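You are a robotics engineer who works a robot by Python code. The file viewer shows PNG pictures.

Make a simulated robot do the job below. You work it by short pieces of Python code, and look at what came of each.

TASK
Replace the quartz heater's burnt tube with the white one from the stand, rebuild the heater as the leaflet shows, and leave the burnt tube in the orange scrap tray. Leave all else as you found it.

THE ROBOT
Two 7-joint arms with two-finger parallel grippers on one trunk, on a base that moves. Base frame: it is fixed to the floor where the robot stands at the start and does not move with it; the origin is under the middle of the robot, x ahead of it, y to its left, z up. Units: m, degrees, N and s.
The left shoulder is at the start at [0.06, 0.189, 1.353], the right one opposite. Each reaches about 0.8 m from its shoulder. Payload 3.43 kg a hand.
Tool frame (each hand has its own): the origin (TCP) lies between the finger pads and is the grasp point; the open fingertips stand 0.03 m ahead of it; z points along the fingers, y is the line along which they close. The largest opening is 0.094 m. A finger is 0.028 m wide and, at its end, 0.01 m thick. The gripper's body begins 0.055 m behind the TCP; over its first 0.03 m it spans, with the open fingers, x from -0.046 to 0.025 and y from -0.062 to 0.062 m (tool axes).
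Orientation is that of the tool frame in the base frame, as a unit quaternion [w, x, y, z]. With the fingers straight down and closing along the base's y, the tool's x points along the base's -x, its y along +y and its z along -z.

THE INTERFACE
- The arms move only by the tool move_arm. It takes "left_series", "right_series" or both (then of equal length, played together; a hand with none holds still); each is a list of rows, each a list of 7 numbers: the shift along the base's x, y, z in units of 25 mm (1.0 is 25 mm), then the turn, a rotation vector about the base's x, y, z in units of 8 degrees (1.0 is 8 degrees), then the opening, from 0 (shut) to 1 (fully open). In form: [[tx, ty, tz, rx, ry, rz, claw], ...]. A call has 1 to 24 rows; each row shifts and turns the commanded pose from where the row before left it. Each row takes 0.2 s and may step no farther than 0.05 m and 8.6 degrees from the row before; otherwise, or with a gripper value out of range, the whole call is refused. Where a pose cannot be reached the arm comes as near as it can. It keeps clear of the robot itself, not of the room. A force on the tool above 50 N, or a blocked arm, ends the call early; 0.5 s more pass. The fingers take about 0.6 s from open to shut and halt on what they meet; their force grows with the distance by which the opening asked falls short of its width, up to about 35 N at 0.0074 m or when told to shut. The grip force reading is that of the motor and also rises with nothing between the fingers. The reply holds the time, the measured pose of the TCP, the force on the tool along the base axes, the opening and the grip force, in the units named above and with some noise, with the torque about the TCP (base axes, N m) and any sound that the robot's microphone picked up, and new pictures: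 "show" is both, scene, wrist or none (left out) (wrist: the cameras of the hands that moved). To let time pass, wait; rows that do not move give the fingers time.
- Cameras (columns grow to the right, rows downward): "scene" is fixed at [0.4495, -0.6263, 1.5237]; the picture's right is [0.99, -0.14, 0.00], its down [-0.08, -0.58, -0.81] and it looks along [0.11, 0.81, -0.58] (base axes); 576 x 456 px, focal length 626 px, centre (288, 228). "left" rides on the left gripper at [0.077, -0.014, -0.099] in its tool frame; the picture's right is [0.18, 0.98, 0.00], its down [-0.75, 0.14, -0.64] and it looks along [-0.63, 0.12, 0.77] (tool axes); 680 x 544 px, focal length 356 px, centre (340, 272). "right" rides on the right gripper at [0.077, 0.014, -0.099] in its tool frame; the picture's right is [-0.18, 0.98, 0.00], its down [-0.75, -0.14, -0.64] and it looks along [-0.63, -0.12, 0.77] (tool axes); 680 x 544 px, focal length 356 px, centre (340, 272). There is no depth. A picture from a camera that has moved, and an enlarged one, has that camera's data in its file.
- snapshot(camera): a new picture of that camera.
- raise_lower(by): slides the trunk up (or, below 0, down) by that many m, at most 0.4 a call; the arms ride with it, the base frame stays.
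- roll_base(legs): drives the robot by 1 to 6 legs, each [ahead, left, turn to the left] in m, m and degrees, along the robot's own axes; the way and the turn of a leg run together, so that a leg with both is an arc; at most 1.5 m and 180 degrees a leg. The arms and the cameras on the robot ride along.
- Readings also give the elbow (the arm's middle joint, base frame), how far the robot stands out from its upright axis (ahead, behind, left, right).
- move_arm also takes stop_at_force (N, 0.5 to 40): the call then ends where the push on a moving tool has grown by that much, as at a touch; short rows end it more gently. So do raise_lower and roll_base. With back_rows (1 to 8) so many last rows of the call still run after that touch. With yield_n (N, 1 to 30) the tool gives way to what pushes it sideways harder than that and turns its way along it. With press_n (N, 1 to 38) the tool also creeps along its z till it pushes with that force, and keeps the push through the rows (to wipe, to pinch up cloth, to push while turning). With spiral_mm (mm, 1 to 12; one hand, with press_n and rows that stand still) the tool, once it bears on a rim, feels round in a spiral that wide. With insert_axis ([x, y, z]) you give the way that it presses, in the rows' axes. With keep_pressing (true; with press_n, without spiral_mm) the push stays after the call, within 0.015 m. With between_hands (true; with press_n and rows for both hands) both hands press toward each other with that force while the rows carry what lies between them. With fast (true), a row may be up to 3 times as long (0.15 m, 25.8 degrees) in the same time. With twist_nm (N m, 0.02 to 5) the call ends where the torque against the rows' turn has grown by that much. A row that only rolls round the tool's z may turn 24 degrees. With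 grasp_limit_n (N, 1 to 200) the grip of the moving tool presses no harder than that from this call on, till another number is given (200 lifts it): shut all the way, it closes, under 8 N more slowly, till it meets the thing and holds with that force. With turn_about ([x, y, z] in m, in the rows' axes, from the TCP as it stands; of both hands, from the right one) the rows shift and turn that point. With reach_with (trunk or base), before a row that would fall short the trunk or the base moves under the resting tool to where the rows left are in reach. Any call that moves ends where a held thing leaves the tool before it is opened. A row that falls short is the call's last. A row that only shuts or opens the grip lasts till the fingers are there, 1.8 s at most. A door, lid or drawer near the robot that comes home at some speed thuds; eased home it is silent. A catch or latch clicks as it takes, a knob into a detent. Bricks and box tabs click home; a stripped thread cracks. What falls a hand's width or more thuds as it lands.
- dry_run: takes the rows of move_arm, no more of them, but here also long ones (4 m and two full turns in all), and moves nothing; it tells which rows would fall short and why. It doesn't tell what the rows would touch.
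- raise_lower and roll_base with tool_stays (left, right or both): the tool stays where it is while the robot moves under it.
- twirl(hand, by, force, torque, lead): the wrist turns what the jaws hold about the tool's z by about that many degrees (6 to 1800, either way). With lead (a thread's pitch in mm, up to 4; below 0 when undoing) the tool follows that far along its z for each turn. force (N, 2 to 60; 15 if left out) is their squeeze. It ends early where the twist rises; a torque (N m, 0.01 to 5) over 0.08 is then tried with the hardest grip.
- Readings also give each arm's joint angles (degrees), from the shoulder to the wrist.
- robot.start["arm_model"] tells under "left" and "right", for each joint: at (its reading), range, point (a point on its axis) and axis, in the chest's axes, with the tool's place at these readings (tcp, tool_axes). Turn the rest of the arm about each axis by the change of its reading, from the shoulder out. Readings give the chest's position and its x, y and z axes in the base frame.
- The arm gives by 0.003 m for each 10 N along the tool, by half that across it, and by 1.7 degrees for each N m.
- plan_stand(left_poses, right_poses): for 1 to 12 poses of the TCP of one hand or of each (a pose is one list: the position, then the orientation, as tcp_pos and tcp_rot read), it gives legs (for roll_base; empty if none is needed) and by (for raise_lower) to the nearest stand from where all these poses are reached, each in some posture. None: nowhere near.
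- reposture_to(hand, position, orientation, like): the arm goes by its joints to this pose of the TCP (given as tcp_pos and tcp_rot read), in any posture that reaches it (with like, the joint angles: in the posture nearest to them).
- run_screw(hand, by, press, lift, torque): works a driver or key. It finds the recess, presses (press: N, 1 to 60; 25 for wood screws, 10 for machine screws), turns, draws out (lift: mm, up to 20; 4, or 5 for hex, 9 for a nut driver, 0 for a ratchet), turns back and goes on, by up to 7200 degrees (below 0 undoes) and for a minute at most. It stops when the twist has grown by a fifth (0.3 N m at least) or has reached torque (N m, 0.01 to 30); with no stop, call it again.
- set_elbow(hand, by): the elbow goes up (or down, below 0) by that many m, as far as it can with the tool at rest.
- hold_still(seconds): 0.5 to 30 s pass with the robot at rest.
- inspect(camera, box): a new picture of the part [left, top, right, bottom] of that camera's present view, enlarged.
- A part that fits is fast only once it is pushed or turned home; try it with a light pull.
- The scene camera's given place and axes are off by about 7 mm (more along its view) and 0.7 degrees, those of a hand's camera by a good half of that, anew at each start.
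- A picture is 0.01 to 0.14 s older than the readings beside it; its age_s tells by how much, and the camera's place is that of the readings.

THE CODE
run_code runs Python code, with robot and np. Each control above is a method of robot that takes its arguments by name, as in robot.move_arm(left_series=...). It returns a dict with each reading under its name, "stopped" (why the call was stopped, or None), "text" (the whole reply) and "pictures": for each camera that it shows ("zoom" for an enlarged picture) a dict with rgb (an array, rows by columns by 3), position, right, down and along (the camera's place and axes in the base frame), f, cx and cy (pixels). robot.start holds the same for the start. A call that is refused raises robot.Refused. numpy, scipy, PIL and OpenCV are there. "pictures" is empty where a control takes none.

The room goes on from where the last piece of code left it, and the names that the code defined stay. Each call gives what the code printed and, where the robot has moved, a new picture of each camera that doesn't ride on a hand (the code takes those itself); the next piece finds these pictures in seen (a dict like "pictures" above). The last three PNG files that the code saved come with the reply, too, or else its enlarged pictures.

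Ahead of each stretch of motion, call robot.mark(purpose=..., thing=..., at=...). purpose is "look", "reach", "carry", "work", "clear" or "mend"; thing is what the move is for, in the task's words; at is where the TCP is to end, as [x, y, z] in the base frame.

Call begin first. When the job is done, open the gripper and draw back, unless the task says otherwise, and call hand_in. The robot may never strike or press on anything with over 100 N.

Request:
begin()

```text
The code runs in /workdir/runs/start0.
clock: 0.0
left_tcp_pos: [0.3276, 0.1209, 1.2775]
left_tcp_rot: [0.001, 0.0, 1.0, 0.001]
left_ft_force: [-0.1, -0.6, 0.4]
left_wrist_torque: [-0.02, 0.01, -0.02]
left_gripper_width: 0.094
left_grasp_force: 0.2
left_joint angles: [-14.3, 4.6, 4.4, 129.6, 0.0, 41.3, 14.3]
left_elbow: [0.1324, 0.1743, 1.6632]
right_tcp_pos: [0.3159, -0.1501, 1.2101]
right_tcp_rot: [0.0, 0.0, 1.0, 0.001]
right_ft_force: [0.4, -0.3, -0.3]
right_wrist_torque: [-0.04, -0.03, 0.01]
right_gripper_width: 0.0939
right_grasp_force: 0.1
right_joint angles: [-8.4, 5.2, 17.6, 131.2, 0.0, 26.0, 8.4]
right_elbow: [0.1662, -0.1693, 1.6426]
trunk travel left (down, up): [-0.925, 0.065]
robot x, y, heading: [0.0028, -0.001, -0.0]
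stands out: [0.379, 0.23, 0.268, 0.263]
chest position: [0.0015, 0.0, 1.3528]
chest axes: [[1.0, 0.0, -0.0008], [0.0, 1.0, 0.0001], [0.0008, -0.0001, 1.0]]
at 0 s; pictures: scene
```

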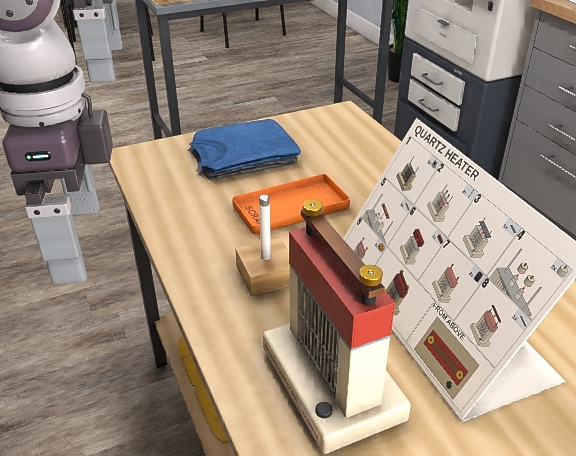

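```python
import numpy as np, json
from PIL import Image
print({k:(v if k not in('pictures','text') else None) for k,v in robot.start.items()})
def save(p,name):
    Image.fromarray(np.asarray(p['rgb']).astype(np.uint8)).save(name)
r=robot.inspect(camera='scene',box=[350,110,576,430]); 
print(r['text'])
save(r['pictures']['zoom'],'leaf.png')
for c in ['left','right']:
    r=robot.snapshot(camera=c); print(r['pictures'].keys()); save(r['pictures'][c],c+'.png')
```

```text
{'stopped': None, 'text': None, 'clock': 0.0, 'left_tcp_pos': [0.3276, 0.1209, 1.2775], 'left_tcp_rot': [0.001, 0.0, 1.0, 0.001], 'left_ft_force': [-0.1, -0.6, 0.4], 'left_wrist_torque': [-0.02, 0.01, -0.02], 'left_gripper_width': 0.094, 'left_grasp_force': 0.2, 'left_joint angles': [-14.3, 4.6, 4.4, 129.6, 0.0, 41.3, 14.3], 'left_elbow': [0.1324, 0.1743, 1.6632], 'right_tcp_pos': [0.3159, -0.1501, 1.2101], 'right_tcp_rot': [0.0, 0.0, 1.0, 0.001], 'right_ft_force': [0.4, -0.3, -0.3], 'right_wrist_torque': [-0.04, -0.03, 0.01], 'right_gripper_width': 0.0939, 'right_grasp_force': 0.1, 'right_joint angles': [-8.4, 5.2, 17.6, 131.2, 0.0, 26.0, 8.4], 'right_elbow': [0.1662, -0.1693, 1.6426], 'trunk travel left (down, up)': [-0.925, 0.065], 'robot x, y, heading': [0.0028, -0.001, -0.0], 'stands out': [0.379, 0.23, 0.268, 0.263], 'chest position': [0.0015, 0.0, 1.3528], 'chest axes': [[1.0, 0.0, -0.0008], [0.0, 1.0, 0.0001], [0.0008, -0.0001, 1.0]], 'pictures': None, 'arm_model': {'left': {'at': [-14.34, 4.59, 4.43, 129.62, 0.01, 41.34, 14.33], 'range': [[-129.0, 129.0], [-18.0, 155.0], [-26.0, 95.0], [2.0, 147.0], [-164.0, 164.0], [-115.0, 55.0], [-172.0, 172.0]], 'point': [[0.059, 0.1889, -0.0996], [0.0589, 0.1889, 0.0004], [0.0711, 0.1858, 0.1587], [0.1282, 0.1711, 0.3101], [0.2089, 0.1505, 0.2681], [0.3268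, 0.1204, 0.1302], [0.3268, 0.1204, 0.0602]], 'axis': [[-0.0008, 0.0001, 1.0], [0.2477, 0.9688, 0.0001], [0.2477, 0.9688, 0.0001], [0.2477, 0.9688, 0.0001], [-0.6409, 0.1638, 0.75], [0.2476, 0.9689, 0.0], [-0.0012, 0.0003, 1.0]], 'slides': [False, False, False, False, False, False, False], 'tcp': [0.327, 0.1203, -0.0748], 'tool_axes': [[-1.0, 0.0001, -0.0012], [0.0001, 1.0, -0.0003], [0.0012, -0.0003, -1.0]]}, 'right': {'at': [-8.4, 5.15, 17.57, 131.25, 0.0, 26.04, 8.39], 'range': [[-129.0, 129.0], [-18.0, 155.0], [-26.0, 95.0], [2.0, 147.0], [-164.0, 164.0], [-115.0, 55.0], [-172.0, 172.0]], 'point': [[0.059, -0.1888, -0.0995], [0.0589, -0.1888, 0.0005], [0.0729, -0.1867, 0.1586], [0.1651, -0.173, 0.2917], [0.2335, -0.1629, 0.2292], [0.3135, -0.1512, 0.064], [0.3136, -0.1512, -0.006]], 'axis': [[0.0008, -0.0001, -1.0], [-0.146, 0.9893, -0.0002], [-0.146, 0.9893, -0.0002], [-0.146, 0.9893, -0.0002], [0.4349, 0.064, -0.8982], [-0.146, 0.9893, -0.0002], [0.0007, -0.0001, -1.0]], 'slides': [False, False, False, False, False, False, False], 'tcp': [0.3136, -0.1512, -0.141], 'tool_axes': [[-1.0, -0.0001, -0.0007], [-0.0001, 1.0, -0.0001], [0.0007, -0.0001, -1.0]]}}}
1.43 times; it has an f, cx and cy of its own
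dict_keys(['left'])
dict_keys(['right'])
at 0 s; pictures: leaf.png, left.png, right.png
```

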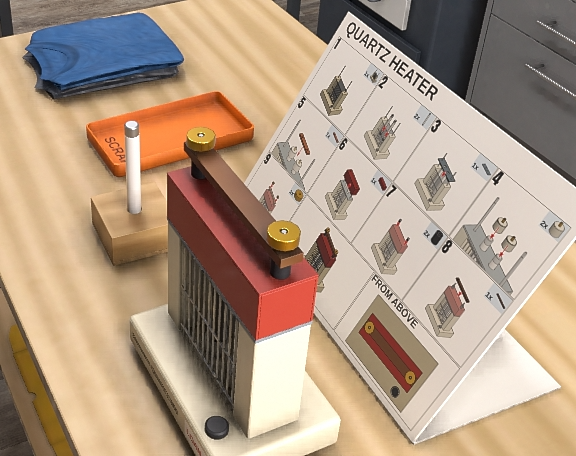

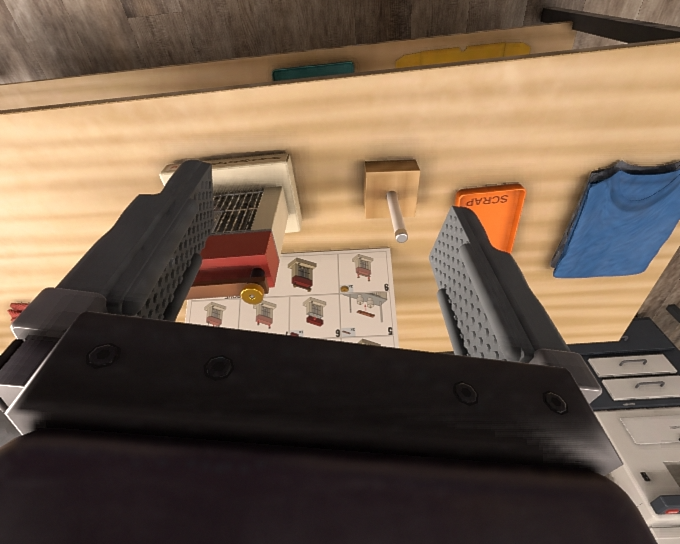

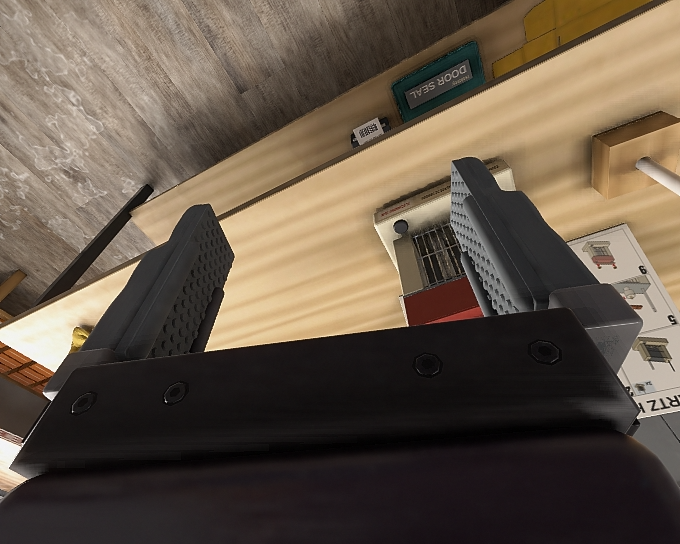

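```python
import cv2
def zoom(cam,box,name=None):
    r=robot.inspect(camera=cam,box=box); p=r['pictures']['zoom']
    if name: save(p,name)
    return p
p=zoom('scene',[385,130,485,220],'a.png'); print(p['rgb'].shape)
p=zoom('scene',[455,185,565,285],'b.png')
p=zoom('scene',[350,185,450,285],'c.png')
```

```text
(456, 576, 3)
at 0 s; pictures: a.png, b.png, c.png
```

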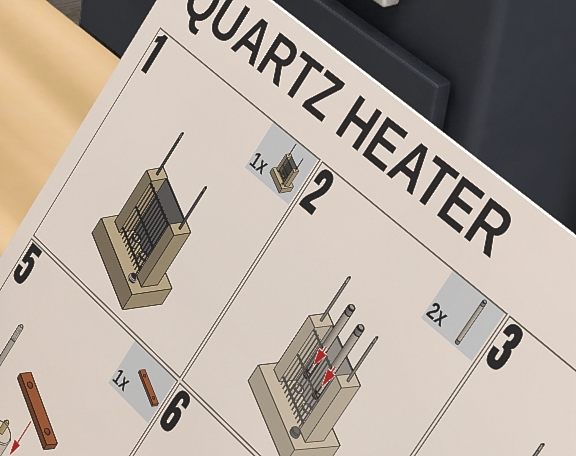

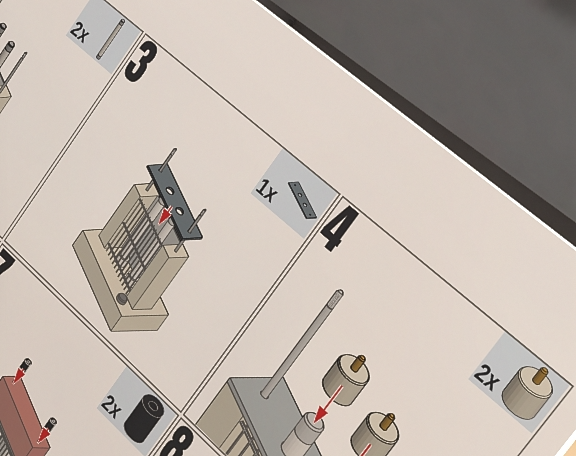

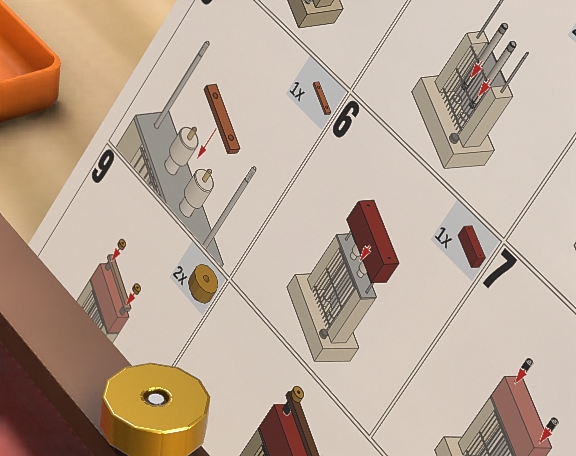

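```python
def mosaic(cam,x0,y0,x1,y1,S=6,W=576,H=456):
    base=robot.snapshot(camera=cam)['pictures'][cam]
    out=np.zeros((int((y1-y0)*S),int((x1-x0)*S),3),np.uint8)
    tw,th=W/S,H/S
    for yy in np.arange(y0,y1,th-4):
        for xx in np.arange(x0,x1,tw-4):
            xx2=min(xx,W-tw); yy2=min(yy,H-th)
            p=zoom(cam,[xx2,yy2,xx2+tw,yy2+th])
            s=p['f']/base['f']
            # zoom px u' = (u-cx)*s+cx'
            a=S/s
            bx=(base['cx']-p['cx']/s-x0)*S; by=(base['cy']-p['cy']/s-y0)*S
            M=np.array([[a,0,bx],[0,a,by]])
            w=cv2.warpAffine(np.asarray(p['rgb']),M,(out.shape[1],out.shape[0]))
            m=cv2.warpAffine(np.ones(p['rgb'].shape[:2],np.uint8)*255,M,(out.shape[1],out.shape[0]))==255
            out[m]=w[m]
    return out,base
mo,sc=mosaic('scene',200,100,576,456)
print({k:v for k,v in sc.items() if k!='rgb'})
Image.fromarray(mo).save('mo.png')
```

```text
{'position': array([ 0.4495, -0.6263,  1.5237]), 'right': array([ 0.9903, -0.139 ,  0.    ]), 'down': array([-0.0809, -0.5765, -0.8131]), 'along': array([ 0.113 ,  0.8052, -0.5822]), 'f': 626.4, 'cx': 288.0, 'cy': 228.0, 'age_s': 0.036}
at 0 s; pictures: none, as the robot has not moved
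```

View /workdir/runs/start0/mo.png

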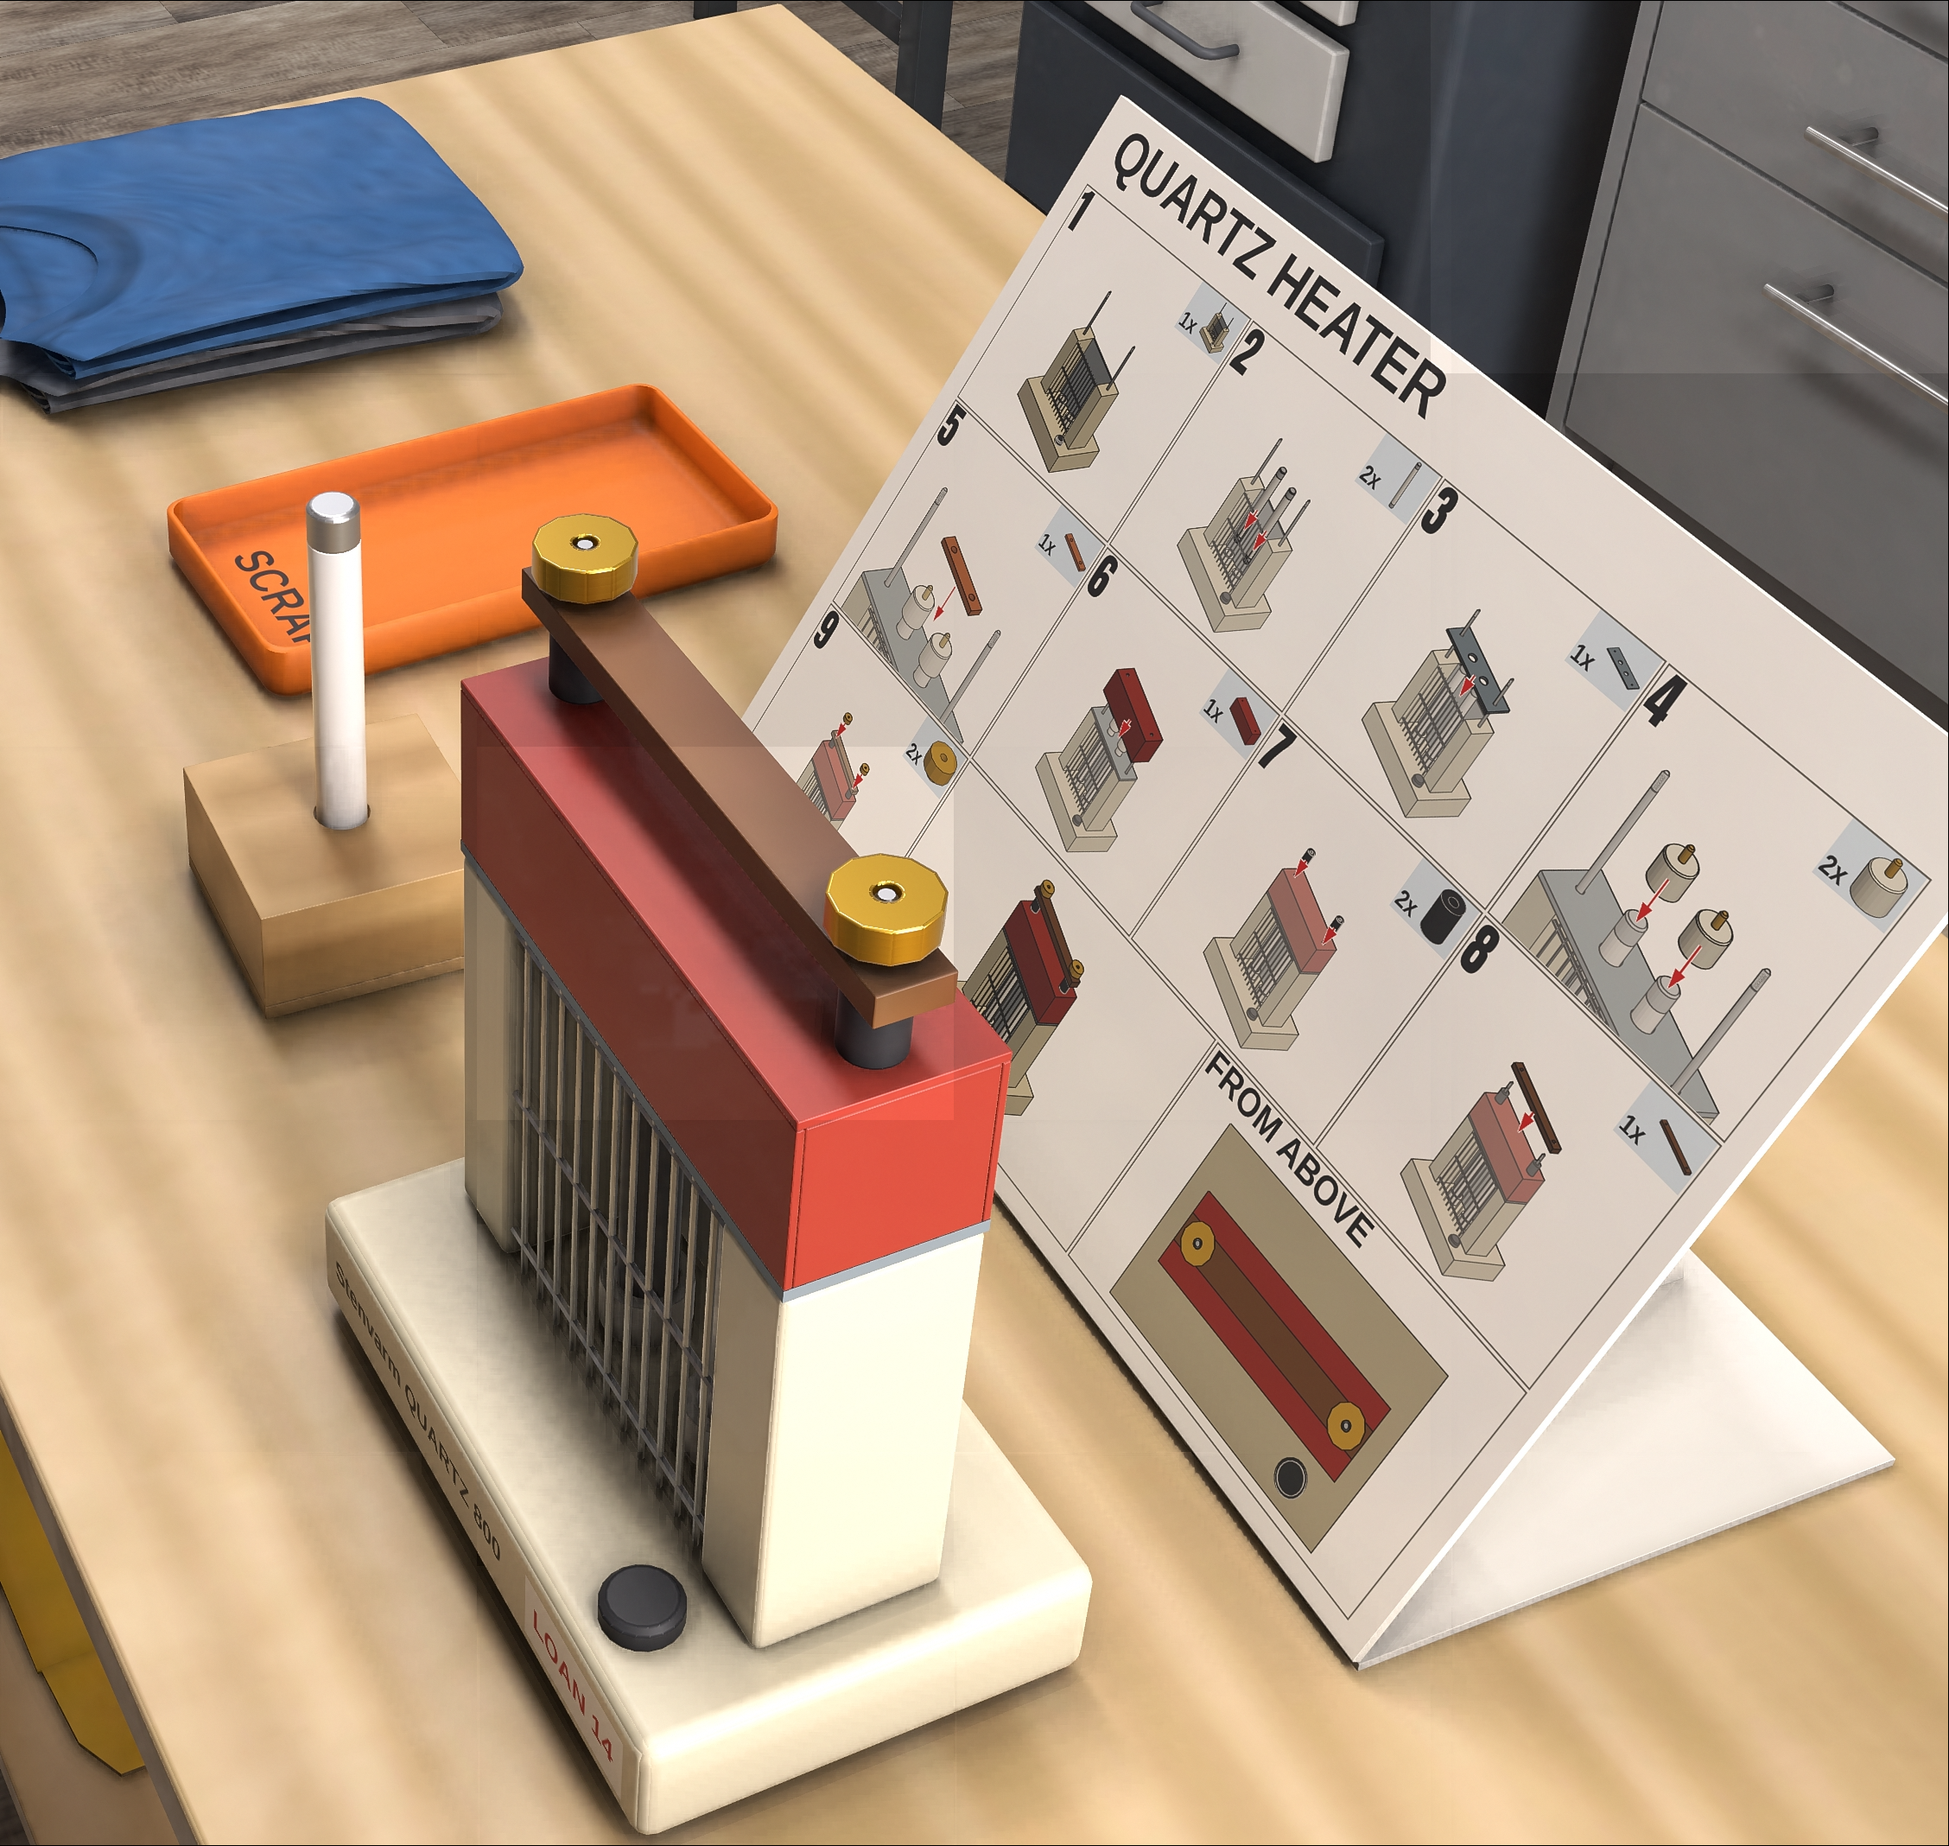

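```python
k=2256/1981
src=np.float32([[1106,187],[1962,895],[1370,1644],[1087,1273]])*k
# frame corners: TL,TR,BR and bottom at x=0.5
dst=np.float32([[50,50],[2050,50],[2050,1450],[1050,1450]])
Hm=cv2.getPerspectiveTransform(src,dst)
Image.fromarray(cv2.warpPerspective(mo,Hm,(2100,1500),flags=cv2.INTER_CUBIC)).save('rect.png')
pl=zoom('left',[150,130,430,354],'l1.png')
pr=zoom('right',[360,130,680,386],'r1.png')
```

```text
at 0 s; pictures: l1.png, r1.png
```

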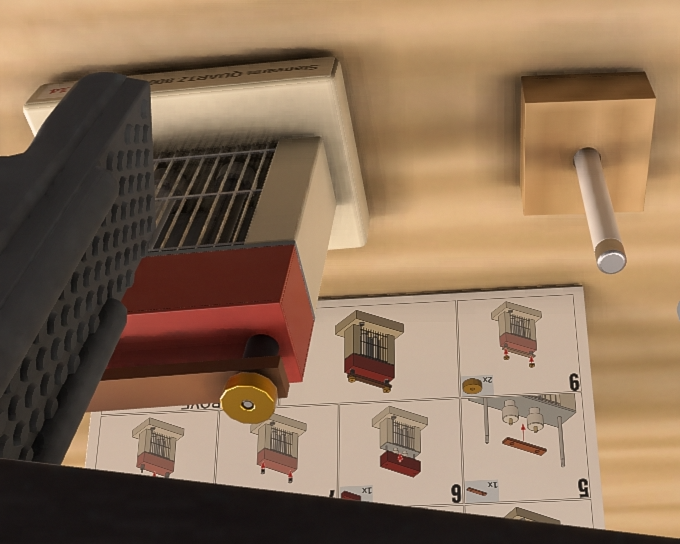

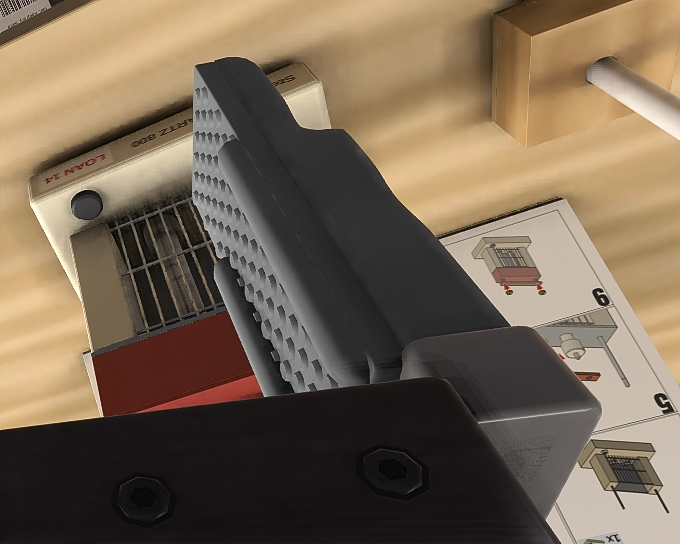

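View /workdir/runs/start0/rect.png

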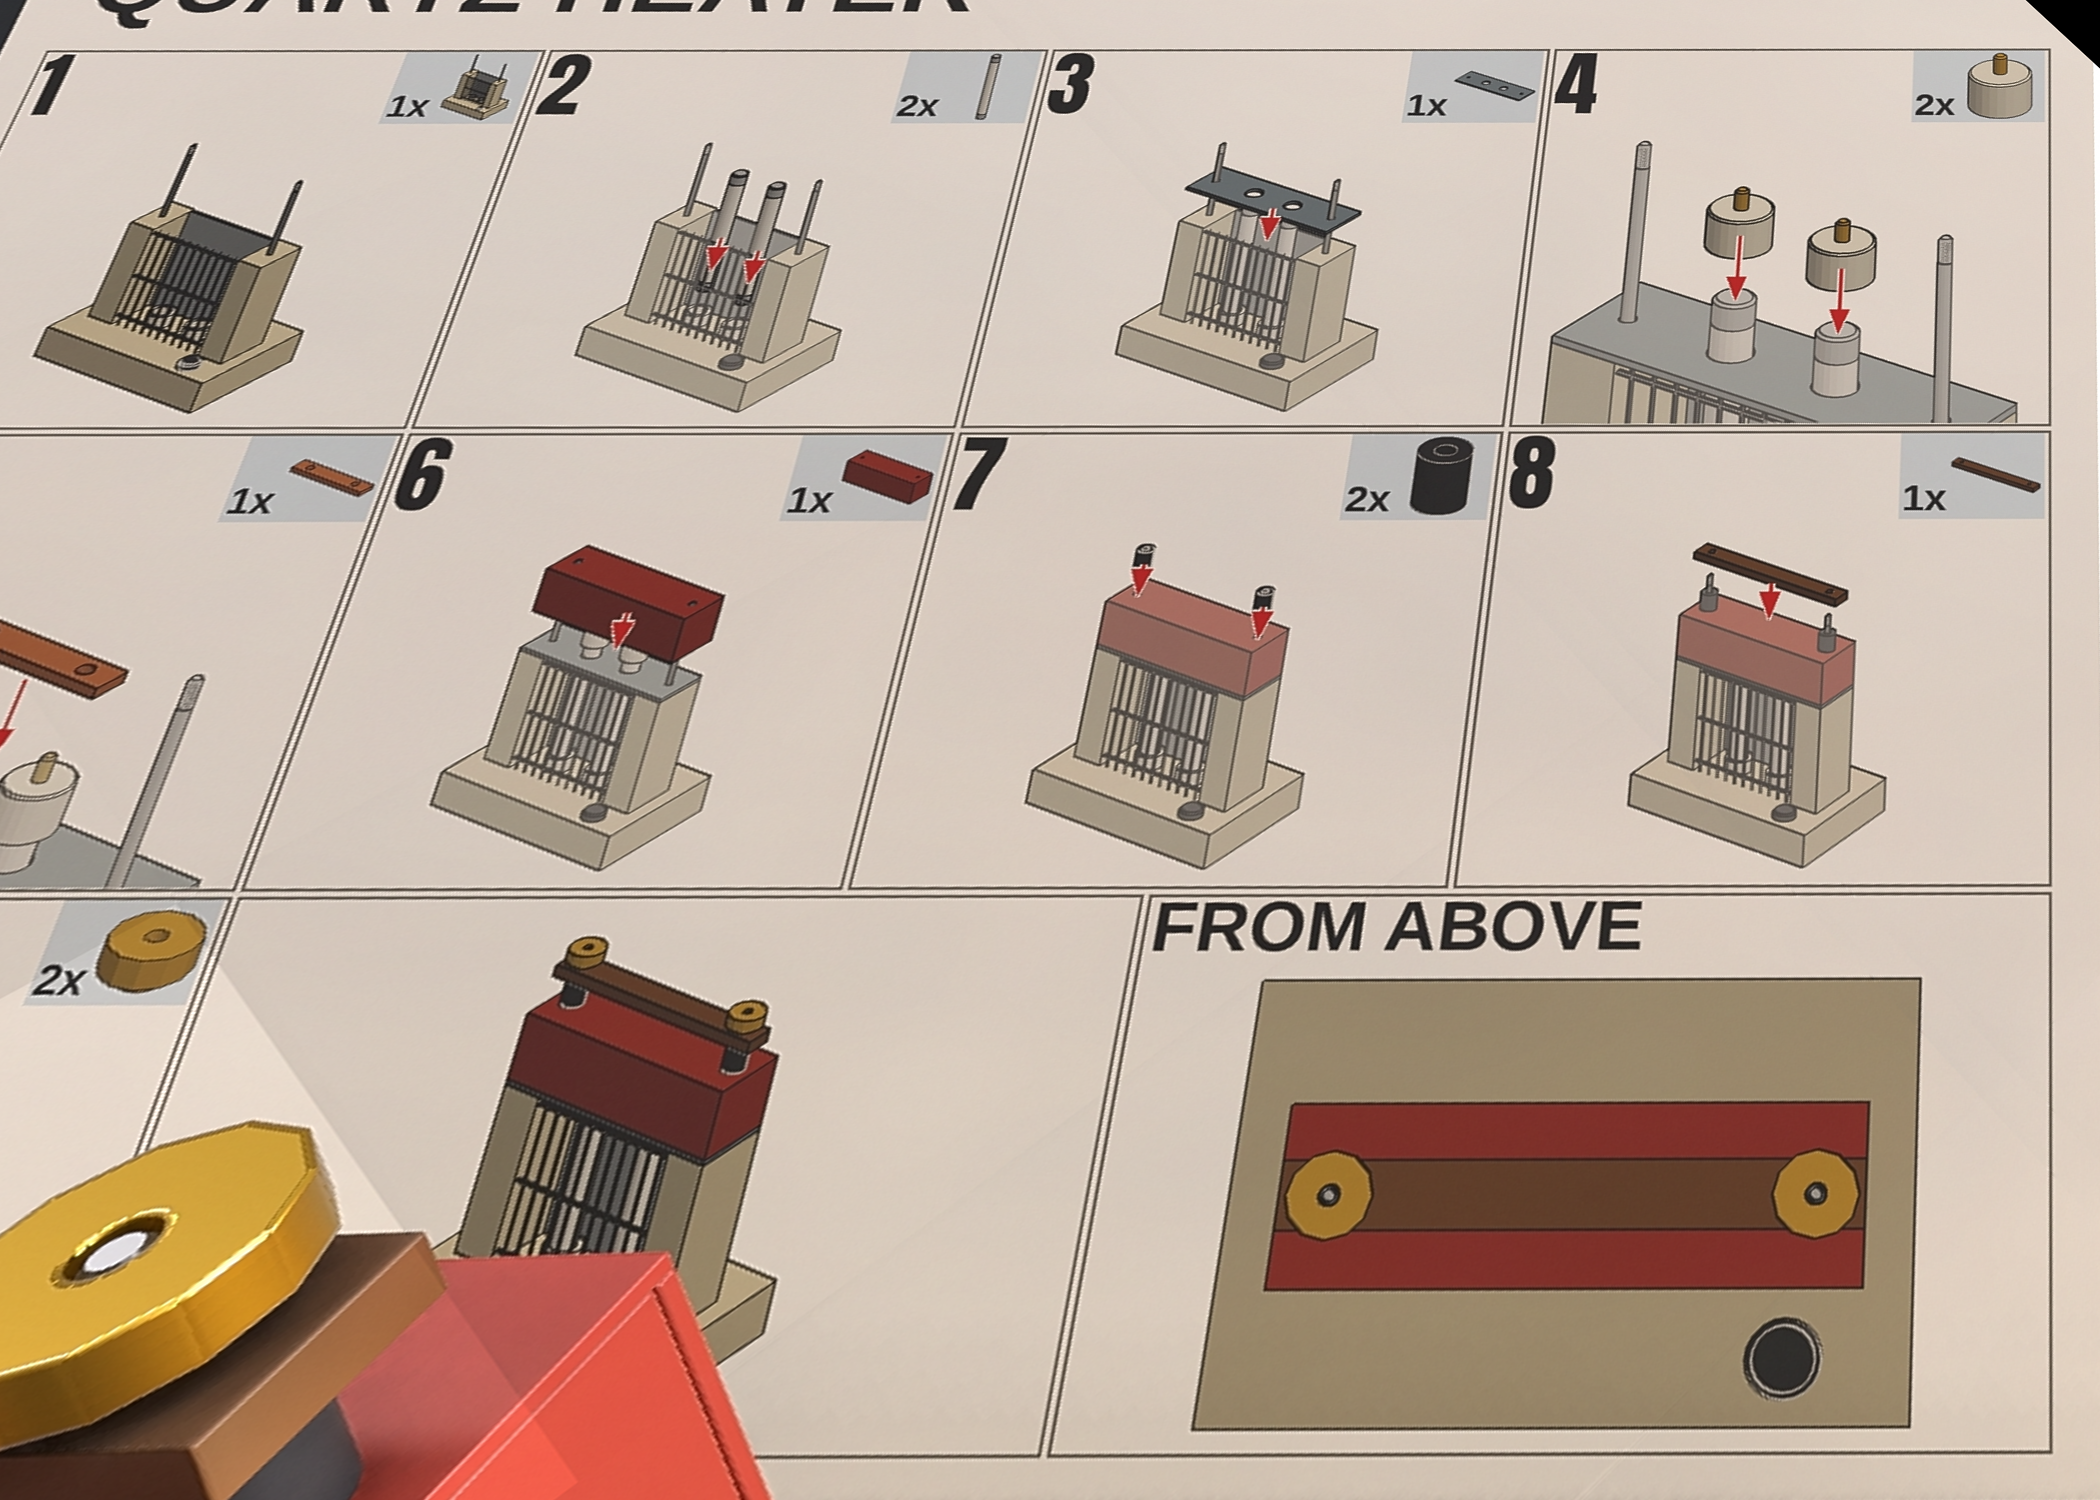

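```python
p=zoom('right',[395,210,480,300],'a.png')
p=zoom('left',[325,275,400,335],'b.png')
p=zoom('left',[200,180,290,250],'c.png')
```

```text
at 0 s; pictures: a.png, b.png, c.png
```

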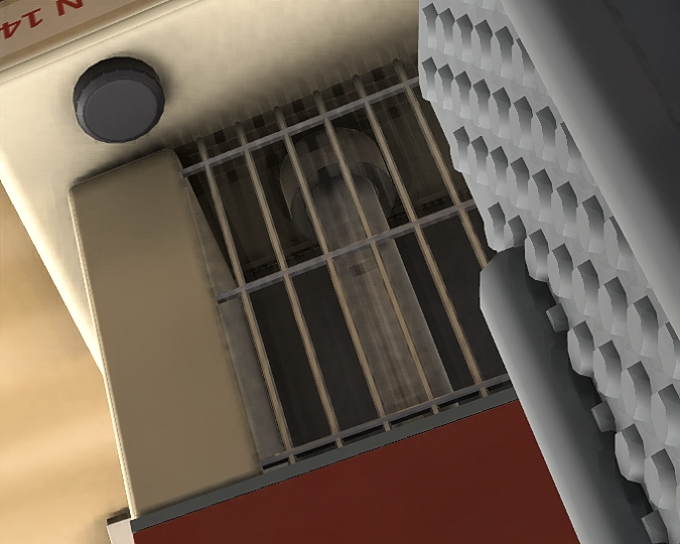

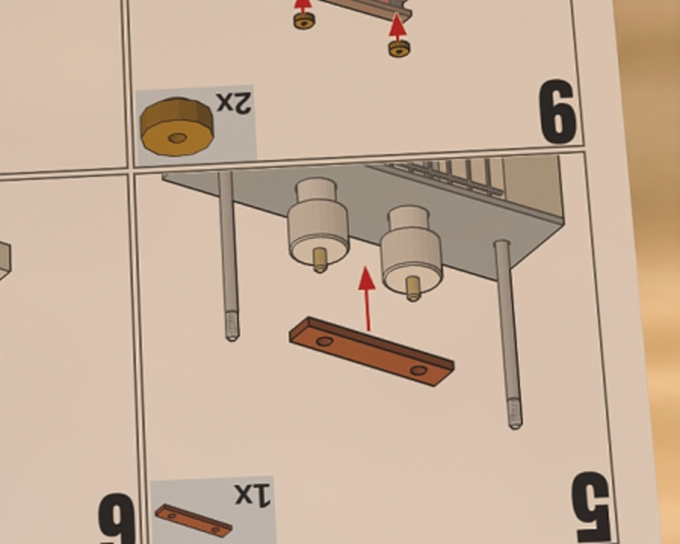

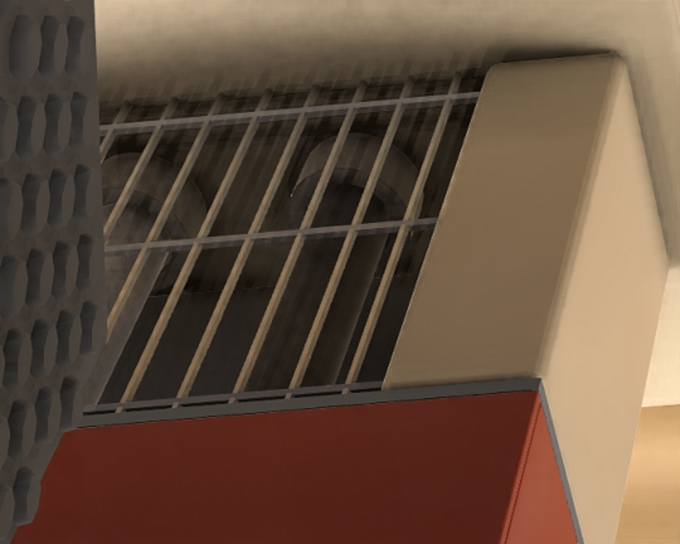

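```python
def ray(p,u,v):
    d=np.array(p['along'])+np.array(p['right'])*(u-p['cx'])/p['f']+np.array(p['down'])*(v-p['cy'])/p['f']
    return np.array(p['position'],float),d/np.linalg.norm(d)
def tri(*rs):
    A=np.zeros((3,3));b=np.zeros(3)
    for o,d in rs:
        M=np.eye(3)-np.outer(d,d);A+=M;b+=M@o
    x=np.linalg.solve(A,b)
    return x,[round(float(np.linalg.norm(np.cross(x-o,d)))*1000,1) for o,d in rs]
def onz(r,z):
    o,d=r; return o+d*(z-o[2])/d[2]
def proj(p,X):
    v=np.array(X)-np.array(p['position']); z=v@np.array(p['along'])
    return np.array([p['cx']+p['f']*(v@np.array(p['right']))/z,p['cy']+p['f']*(v@np.array(p['down']))/z])
def ms(u,v): return ray(sc,200+u*k/6,100+v*k/6)
np.set_printoptions(precision=4,suppress=True)
print('nutL',tri(ms(595,552),ray(pl,248,405)))
print('tube top',tri(ms(338,514),ray(pl,611,262)))
print('hood top front left',tri(ms(469,692),ray(pl,281,302)))
print('hood bot front left',tri(ms(469,857),ray(pl,295,244)))
print('hood bot front right',tri(ms(796,1311),ray(pr,92,355)))
print('knob',tri(ms(652,1622),ray(pr,87,207)))
print('stand top FR',tri(ms(267,934),ray(pl,523,101),ray(pr,531,36)))
print('stand top FL',tri(ms(186,780),ray(pl,656,99)))
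print('stand bot FR',tri(ms(272,1036),ray(pl,521,76),ray(pr,494,13)))
print('stand hole',tri(ms(348,827),ray(pl,587,158),ray(pr,601,71)))
print('leaf BL',tri(ray(pl,583,286),ray(pr,566,198)))
print(pl['position'],pr['position'])
```

```text
nutL (array([0.576 , 0.0567, 1.0606]), [4.5, 4.5])
tube top (array([0.5277, 0.2489, 0.9525]), [6.2, 6.2])
hood top front left (array([0.5441, 0.0645, 1.0144]), [5.2, 5.2])
hood bot front left (array([0.5438, 0.0638, 0.9598]), [5.3, 5.3])
hood bot front right (array([ 0.5957, -0.1127,  0.9585]), [6.0, 6.0])
knob (array([ 0.5679, -0.0967,  0.8316]), [7.2, 7.2])
stand top FR (array([0.4923, 0.1945, 0.8249]), [10.5, 5.4, 5.2])
stand top FL (array([0.4747, 0.2807, 0.8284]), [6.7, 6.7])
stand bot FR (array([0.4928, 0.1952, 0.7803]), [10.1, 4.9, 5.2])
stand hole (array([0.526 , 0.2488, 0.8232]), [9.6, 5.2, 4.4])
leaf BL (array([0.654 , 0.285 , 0.7855]), [0.4, 0.4])
[0.2522 0.1061 1.3762] [ 0.2398 -0.1386  1.3097]
at 0 s; pictures: none, as the robot has not moved
```

```python
mf,_=mosaic('scene',0,140,130,300)
Image.fromarray(mf).save('mf.png')
sl=robot.snapshot(camera='left')['pictures']['left']; sr=robot.snapshot(camera='right')['pictures']['right']
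def topmap(p,z,x0=0.3,x1=1.1,y0=-0.8,y1=0.8,s=600):
    ys=y1-np.arange(int((y1-y0)*s))/s; xs=x1-np.arange(int((x1-x0)*s))/s
    Y,X=np.meshgrid(ys,xs)
    V=np.stack([X,Y,np.full_like(X,z)],-1)-p['position']
    d=V@p['along']; d[d<1e-3]=1e-3
    u=p['cx']+p['f']*(V@p['right'])/d; v=p['cy']+p['f']*(V@p['down'])/d
    im=cv2.remap(np.asarray(p['rgb']),u.astype(np.float32),v.astype(np.float32),cv2.INTER_LINEAR)
    for y in np.arange(np.ceil(y0*10)/10,y1,0.1):
        c=int((y1-y)*s); cv2.line(im,(c,0),(c,im.shape[0]),(0,255,0),1); cv2.putText(im,'%.1f'%y,(c+2,12),0,0.4,(255,255,0),1)
    for x in np.arange(np.ceil(x0*10)/10,x1,0.1):
        c=int((x1-x)*s); cv2.line(im,(0,c),(im.shape[1],c),(0,255,0),1); cv2.putText(im,'%.1f'%x,(2,c-2),0,0.4,(255,255,0),1)
    return im
Image.fromarray(np.vstack([topmap(p,0.785) for p in (sc,sl,sr)])).save('top.png')
```

```text
at 0 s; pictures: mf.png, top.png
```

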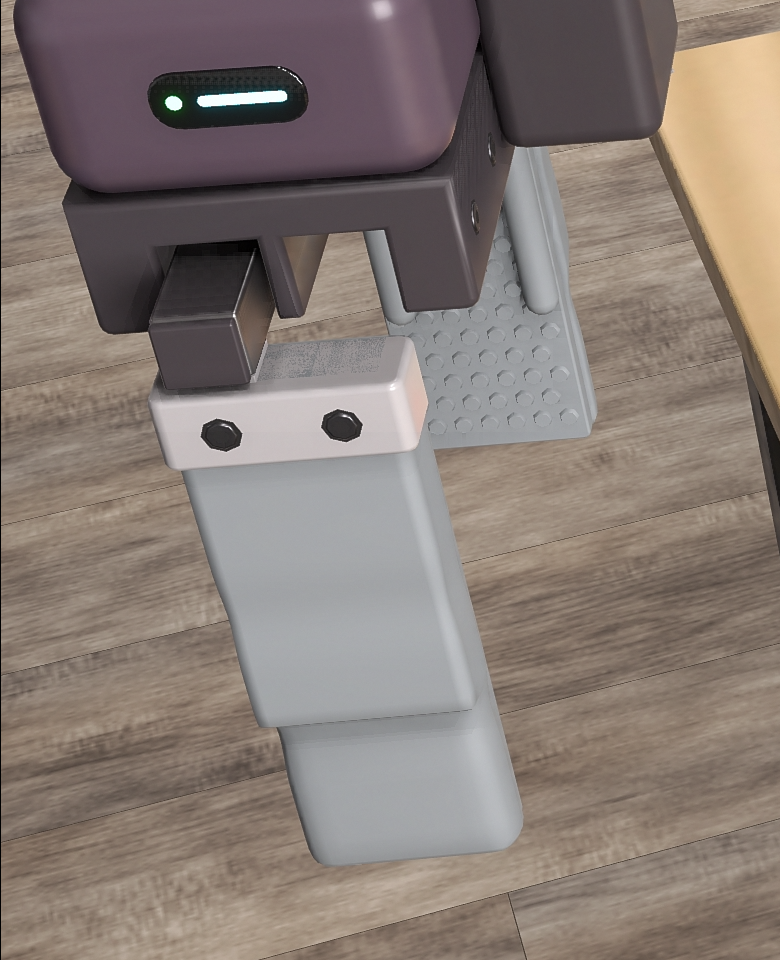

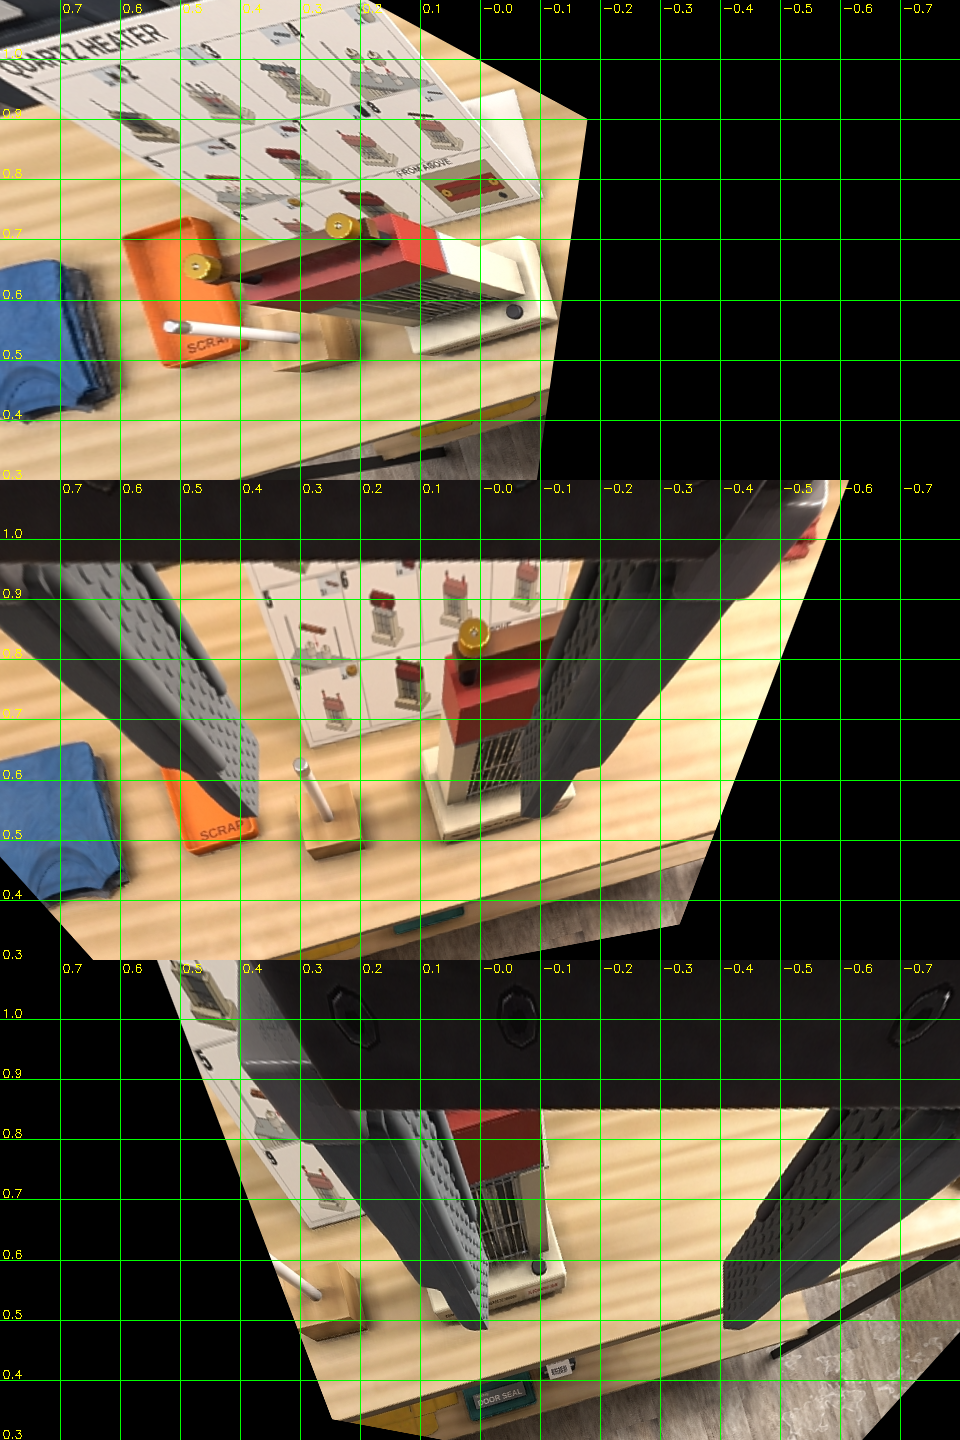

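```python
from scipy.spatial.transform import Rotation as Rot
def q2R(q): return Rot.from_quat([q[1],q[2],q[3],q[0]]).as_matrix()
def R2q(R):
    q=Rot.from_matrix(R).as_quat(); return [q[3],q[0],q[1],q[2]]
R0=np.array([[-1,0,0],[0,1,0],[0,0,-1.]])
def Rz(a): return Rot.from_euler('z',a,degrees=True).as_matrix()
def Ry(a): return Rot.from_euler('y',a,degrees=True).as_matrix()
def Rx(a): return Rot.from_euler('x',a,degrees=True).as_matrix()
def Rdown(yaw,tilt=0): return Rz(yaw)@Ry(-tilt)@R0
for i in range(4):
    r=robot.snapshot(camera='right'); p=r['pictures']['right']; print(p['position'],p['right'],p['along'],[k for k in r if k not in('pictures',)])
C=np.array([0.598,-0.018]); TH=16.3
def H(n,u,z):
    v=Rz(TH)@np.array([n,u,0]); return np.array([C[0]+v[0],C[1]+v[1],z])
def pose(p,R): return [float(x) for x in list(p)+R2q(R)]
Rp=[pose(H(0,-.078,1.08),Rdown(TH)),pose(H(0,0,1.17),Rdown(TH+90)),pose(H(0,.02,1.0),Rdown(TH+90)),pose(H(0.03,-.33,.82),Rdown(TH+90)),pose(H(-.12,-.33,.82),Rdown(TH+90))]
Lp=[pose(H(0,.078,1.08),Rdown(TH)),pose(H(0,.02,1.16),Rdown(TH,45)),pose(H(-.12,.25,.82),Rdown(TH)),pose(H(0.03,.45,.82),Rdown(TH,45))]
print(robot.plan_stand(left_poses=Lp,right_poses=Rp))
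```

```text
[ 0.2398 -0.1386  1.3097] [ 0.1834  0.983  -0.0007] [ 0.631  -0.1183 -0.7667] ['stopped', 'text', 'taken']
[ 0.2398 -0.1386  1.3097] [ 0.1834  0.983  -0.0007] [ 0.631  -0.1183 -0.7667] ['stopped', 'text', 'taken']
[ 0.2398 -0.1386  1.3097] [ 0.1834  0.983  -0.0007] [ 0.631  -0.1183 -0.7667] ['stopped', 'text', 'taken']
[ 0.2398 -0.1386  1.3097] [ 0.1834  0.983  -0.0007] [ 0.631  -0.1183 -0.7667] ['stopped', 'text', 'taken']
{'stopped': None, 'text': 'legs: [[0.225, -0.15, 0.0], [0.0, 0.0, 15.0]]\nby: -0.1', 'legs': [[0.225, -0.15, 0.0], [0.0, 0.0, 15.0]], 'by': -0.1, 'pictures': {}}
at 0 s; pictures: scene
```

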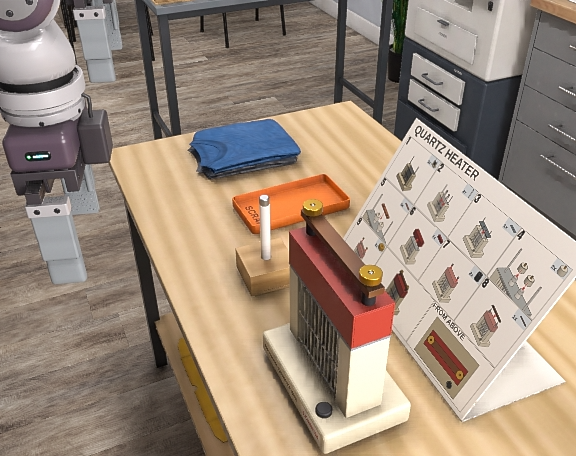

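```python
print(r['taken'],r['text'])
from scipy.optimize import least_squares
AM=robot.start['arm_model']
def fk(h,q,full=False):
    m=AM[h]; R=np.eye(3); t=np.zeros(3); pts=[]
    for i in range(7):
        a=np.array(m['axis'][i]); a/=np.linalg.norm(a); p=np.array(m['point'][i])
        pts.append(R@p+t)
        Ri=Rot.from_rotvec(a*np.radians(q[i]-m['at'][i])).as_matrix()
        t=R@(p-Ri@p)+t; R=R@Ri
    T=np.array(m['tool_axes']).T
    if full: return R@np.array(m['tcp'])+t,R@T,pts
    return R@np.array(m['tcp'])+t,R@T
def ik(h,p,R,stand,q0=None):
    x,y,hd,z=stand
    pc=Rz(-hd)@(np.array(p)-[x,y,z]); Rc=Rz(-hd)@R
    m=AM[h]; lo,hi=np.array(m['range']).T
    q0=np.clip(np.array(m['at'] if q0 is None else q0,float),lo+2.1,hi-2.1)
    def f(q):
        a,b=fk(h,q); return np.r_[(a-pc)*1000,Rot.from_matrix(b@Rc.T).as_rotvec()*300,(q-q0)*0.001]
    s=least_squares(f,q0,bounds=(lo+2,hi-2))
    return s.x,np.linalg.norm(s.fun[:6])
def test(stand):
    for h,Ps in (('right',Rp),('left',Lp)):
        for P in Ps:
            q,e=ik(h,P[:3],q2R(P[3:]),stand); a,b,pts=fk(h,q,True)
            print(h,np.round(P[:3],2),np.round(q),round(e,1),round(np.linalg.norm(pts[5]-pts[1]),3))
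b=H(-0.49,0.0,0); print(b); test((b[0],b[1],TH,1.2))
```

```text
taken
[ 0.1277 -0.1555  0.    ]
right [ 0.62 -0.09  1.08] [-14.  34.   5.  91.   0.  50.  14.] 0.0 0.453
right [ 0.6  -0.02  1.17] [-24.  35. -12.  98.   0.  53. -66.] 40.2 0.461
right [0.59 0.   1.  ] [-26.  48.   6.  82.   0.  44. -64.] 0.0 0.479
right [ 0.72 -0.33  0.82] [  17.   73.    7.   69.   -0.   31. -107.] 0.0 0.513
right [ 0.58 -0.37  0.82] [  24.   54.   24.   98.   -0.    3. -114.] 0.0 0.384
left [0.58 0.06 1.08] [-14.  37.  -0.  94.   0.  49.  14.] 0.0 0.453
left [0.59 0.   1.16] [-31. -14.  58.  84. -63.  24.  84.] 0.0 0.348
left [0.41 0.19 0.82] [ 11.  54.  22. 105.   0.  -2. -12.] 0.0 0.362
left [0.5  0.42 0.82] [ 40.  76.   8.  83. -50. -36.  14.] 0.0 0.473
at 0 s; pictures: none, as the robot has not moved
```

```python
Rp=[pose(H(0,-.078,1.11),Rdown(TH)),pose(H(0,0,1.135),Rdown(TH+90)),pose(H(0,.02,1.0),Rdown(TH+90)),pose(H(0.03,-.33,.815),Rdown(TH+90)),pose(H(-.12,-.33,.815),Rdown(TH+90))]
Lp=[pose(H(0,.078,1.11),Rdown(TH)),pose(H(0,.02,1.14),Rdown(TH,45)),pose(H(0,.02,.98),Rdown(TH,45)),pose(H(-.12,.25,.815),Rdown(TH)),pose(H(0.0,.28,.95),Rdown(TH,45)),pose(H(0.0,.47,.82),Rdown(TH,45))]
for n,u,z in [(-0.49,0.02,1.25),(-0.49,0.02,1.28),(-0.47,0.02,1.27)]:
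    b=H(n,u,0); print(n,u,z,b); test((b[0],b[1],TH,z))
```

```text
-0.49 0.02 1.25 [ 0.1221 -0.1363  0.    ]
right [ 0.62 -0.09  1.11] [-12.  35.   7.  92.   0.  46.  12.] 0.0 0.445
right [ 0.6  -0.02  1.14] [-21.  38.   2.  87.   0.  53. -69.] 0.0 0.472
right [0.59 0.   1.  ] [-24.  52.   8.  83.   0.  37. -66.] 0.0 0.473
right [ 0.72 -0.33  0.82] [  19.   85.    4.   59.   -0.   32. -109.] 0.0 0.54
right [ 0.58 -0.37  0.82] [  27.   66.   21.   91.   -0.    2. -117.] 0.0 0.419
left [0.58 0.06 1.11] [-17.  39.   0.  93.   0.  47.  17.] 0.0 0.455
left [0.59 0.   1.14] [-33. -15.  80.  66. -71.  24.  94.] 0.0 0.345
left [0.59 0.   0.98] [-33.  48.  17. 108.  38. -40.  -6.] 0.0 0.365
left [0.41 0.19 0.82] [ 8. 64. 23. 98.  0. -5. -8.] 0.0 0.389
left [0.52 0.25 0.95] [ 14.  44.  33. 106. -13. -48.  -1.] 0.0 0.333
left [0.47 0.43 0.82] [ 42.  83.  10.  79. -49. -39.   9.] 0.0 0.481
-0.49 0.02 1.28 [ 0.1221 -0.1363  0.    ]
right [ 0.62 -0.09  1.11] [-12.  37.   8.  92.   0.  42.  12.] 0.0 0.442
right [ 0.6  -0.02  1.14] [-21.  39.   5.  87.   0.  49. -69.] 0.0 0.467
right [0.59 0.   1.  ] [-24.  56.   9.  81.   0.  35. -66.] 0.0 0.477
right [ 0.72 -0.33  0.82] [  19.   92.    2.   54.   -0.   32. -109.] 0.0 0.554
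right [ 0.58 -0.37  0.82] [ 27.  78.   9.  94. -63.   0. -55.] 0.0 0.437
left [0.58 0.06 1.11] [-17.  42.   2.  93.   0.  43.  17.] 0.0 0.452
left [0.59 0.   1.14] [-33. -15.  89.  58. -73.  24.  97.] 0.0 0.343
left [0.59 0.   0.98] [-33.  53.  19. 104.  36. -42.  -3.] 0.0 0.376
left [0.41 0.19 0.82] [ 8. 70. 22. 93.  0. -6. -8.] 0.0 0.408
left [0.52 0.25 0.95] [ 14.  50.  33. 102. -13. -50.  -2.] 0.0 0.348
left [0.47 0.43 0.82] [ 42.  89.   8.  74. -49. -39.   9.] 0.0 0.5
-0.47 0.02 1.27 [ 0.1413 -0.1307  0.    ]
right [ 0.62 -0.09  1.11] [-12.  33.   9.  97.   0.  41.  12.] 0.0 0.423
right [ 0.6  -0.02  1.14] [-22.  35.   6.  91.   0.  47. -68.] 0.0 0.45
right [0.59 0.   1.  ] [-25.  51.  11.  86.   0.  32. -65.] 0.0 0.457
right [ 0.72 -0.33  0.82] [  20.   85.    6.   62.   -0.   27. -110.] 0.0 0.532
right [ 0.58 -0.37  0.82] [  29.   69.   21.   91.    1.   -2. -120.] 0.0 0.416
left [0.58 0.06 1.11] [-18.  38.   3.  98.   0.  41.  18.] 0.0 0.434
left [0.59 0.   1.14] [-35. -16.  82.  71. -80.  24. 106.] 0.0 0.327
left [0.59 0.   0.98] [-35.  50.  21. 108.  37. -43.  -2.] 0.0 0.357
left [0.41 0.19 0.82] [ 8. 67. 25. 97.  0. -9. -8.] 0.0 0.386
left [0.52 0.25 0.95] [ 15.  46.  36. 105. -13. -52.  -2.] 0.0 0.327
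left [0.47 0.43 0.82] [ 44.  85.  11.  78. -49. -41.   6.] 0.0 0.482
at 0 s; pictures: none, as the robot has not moved
```

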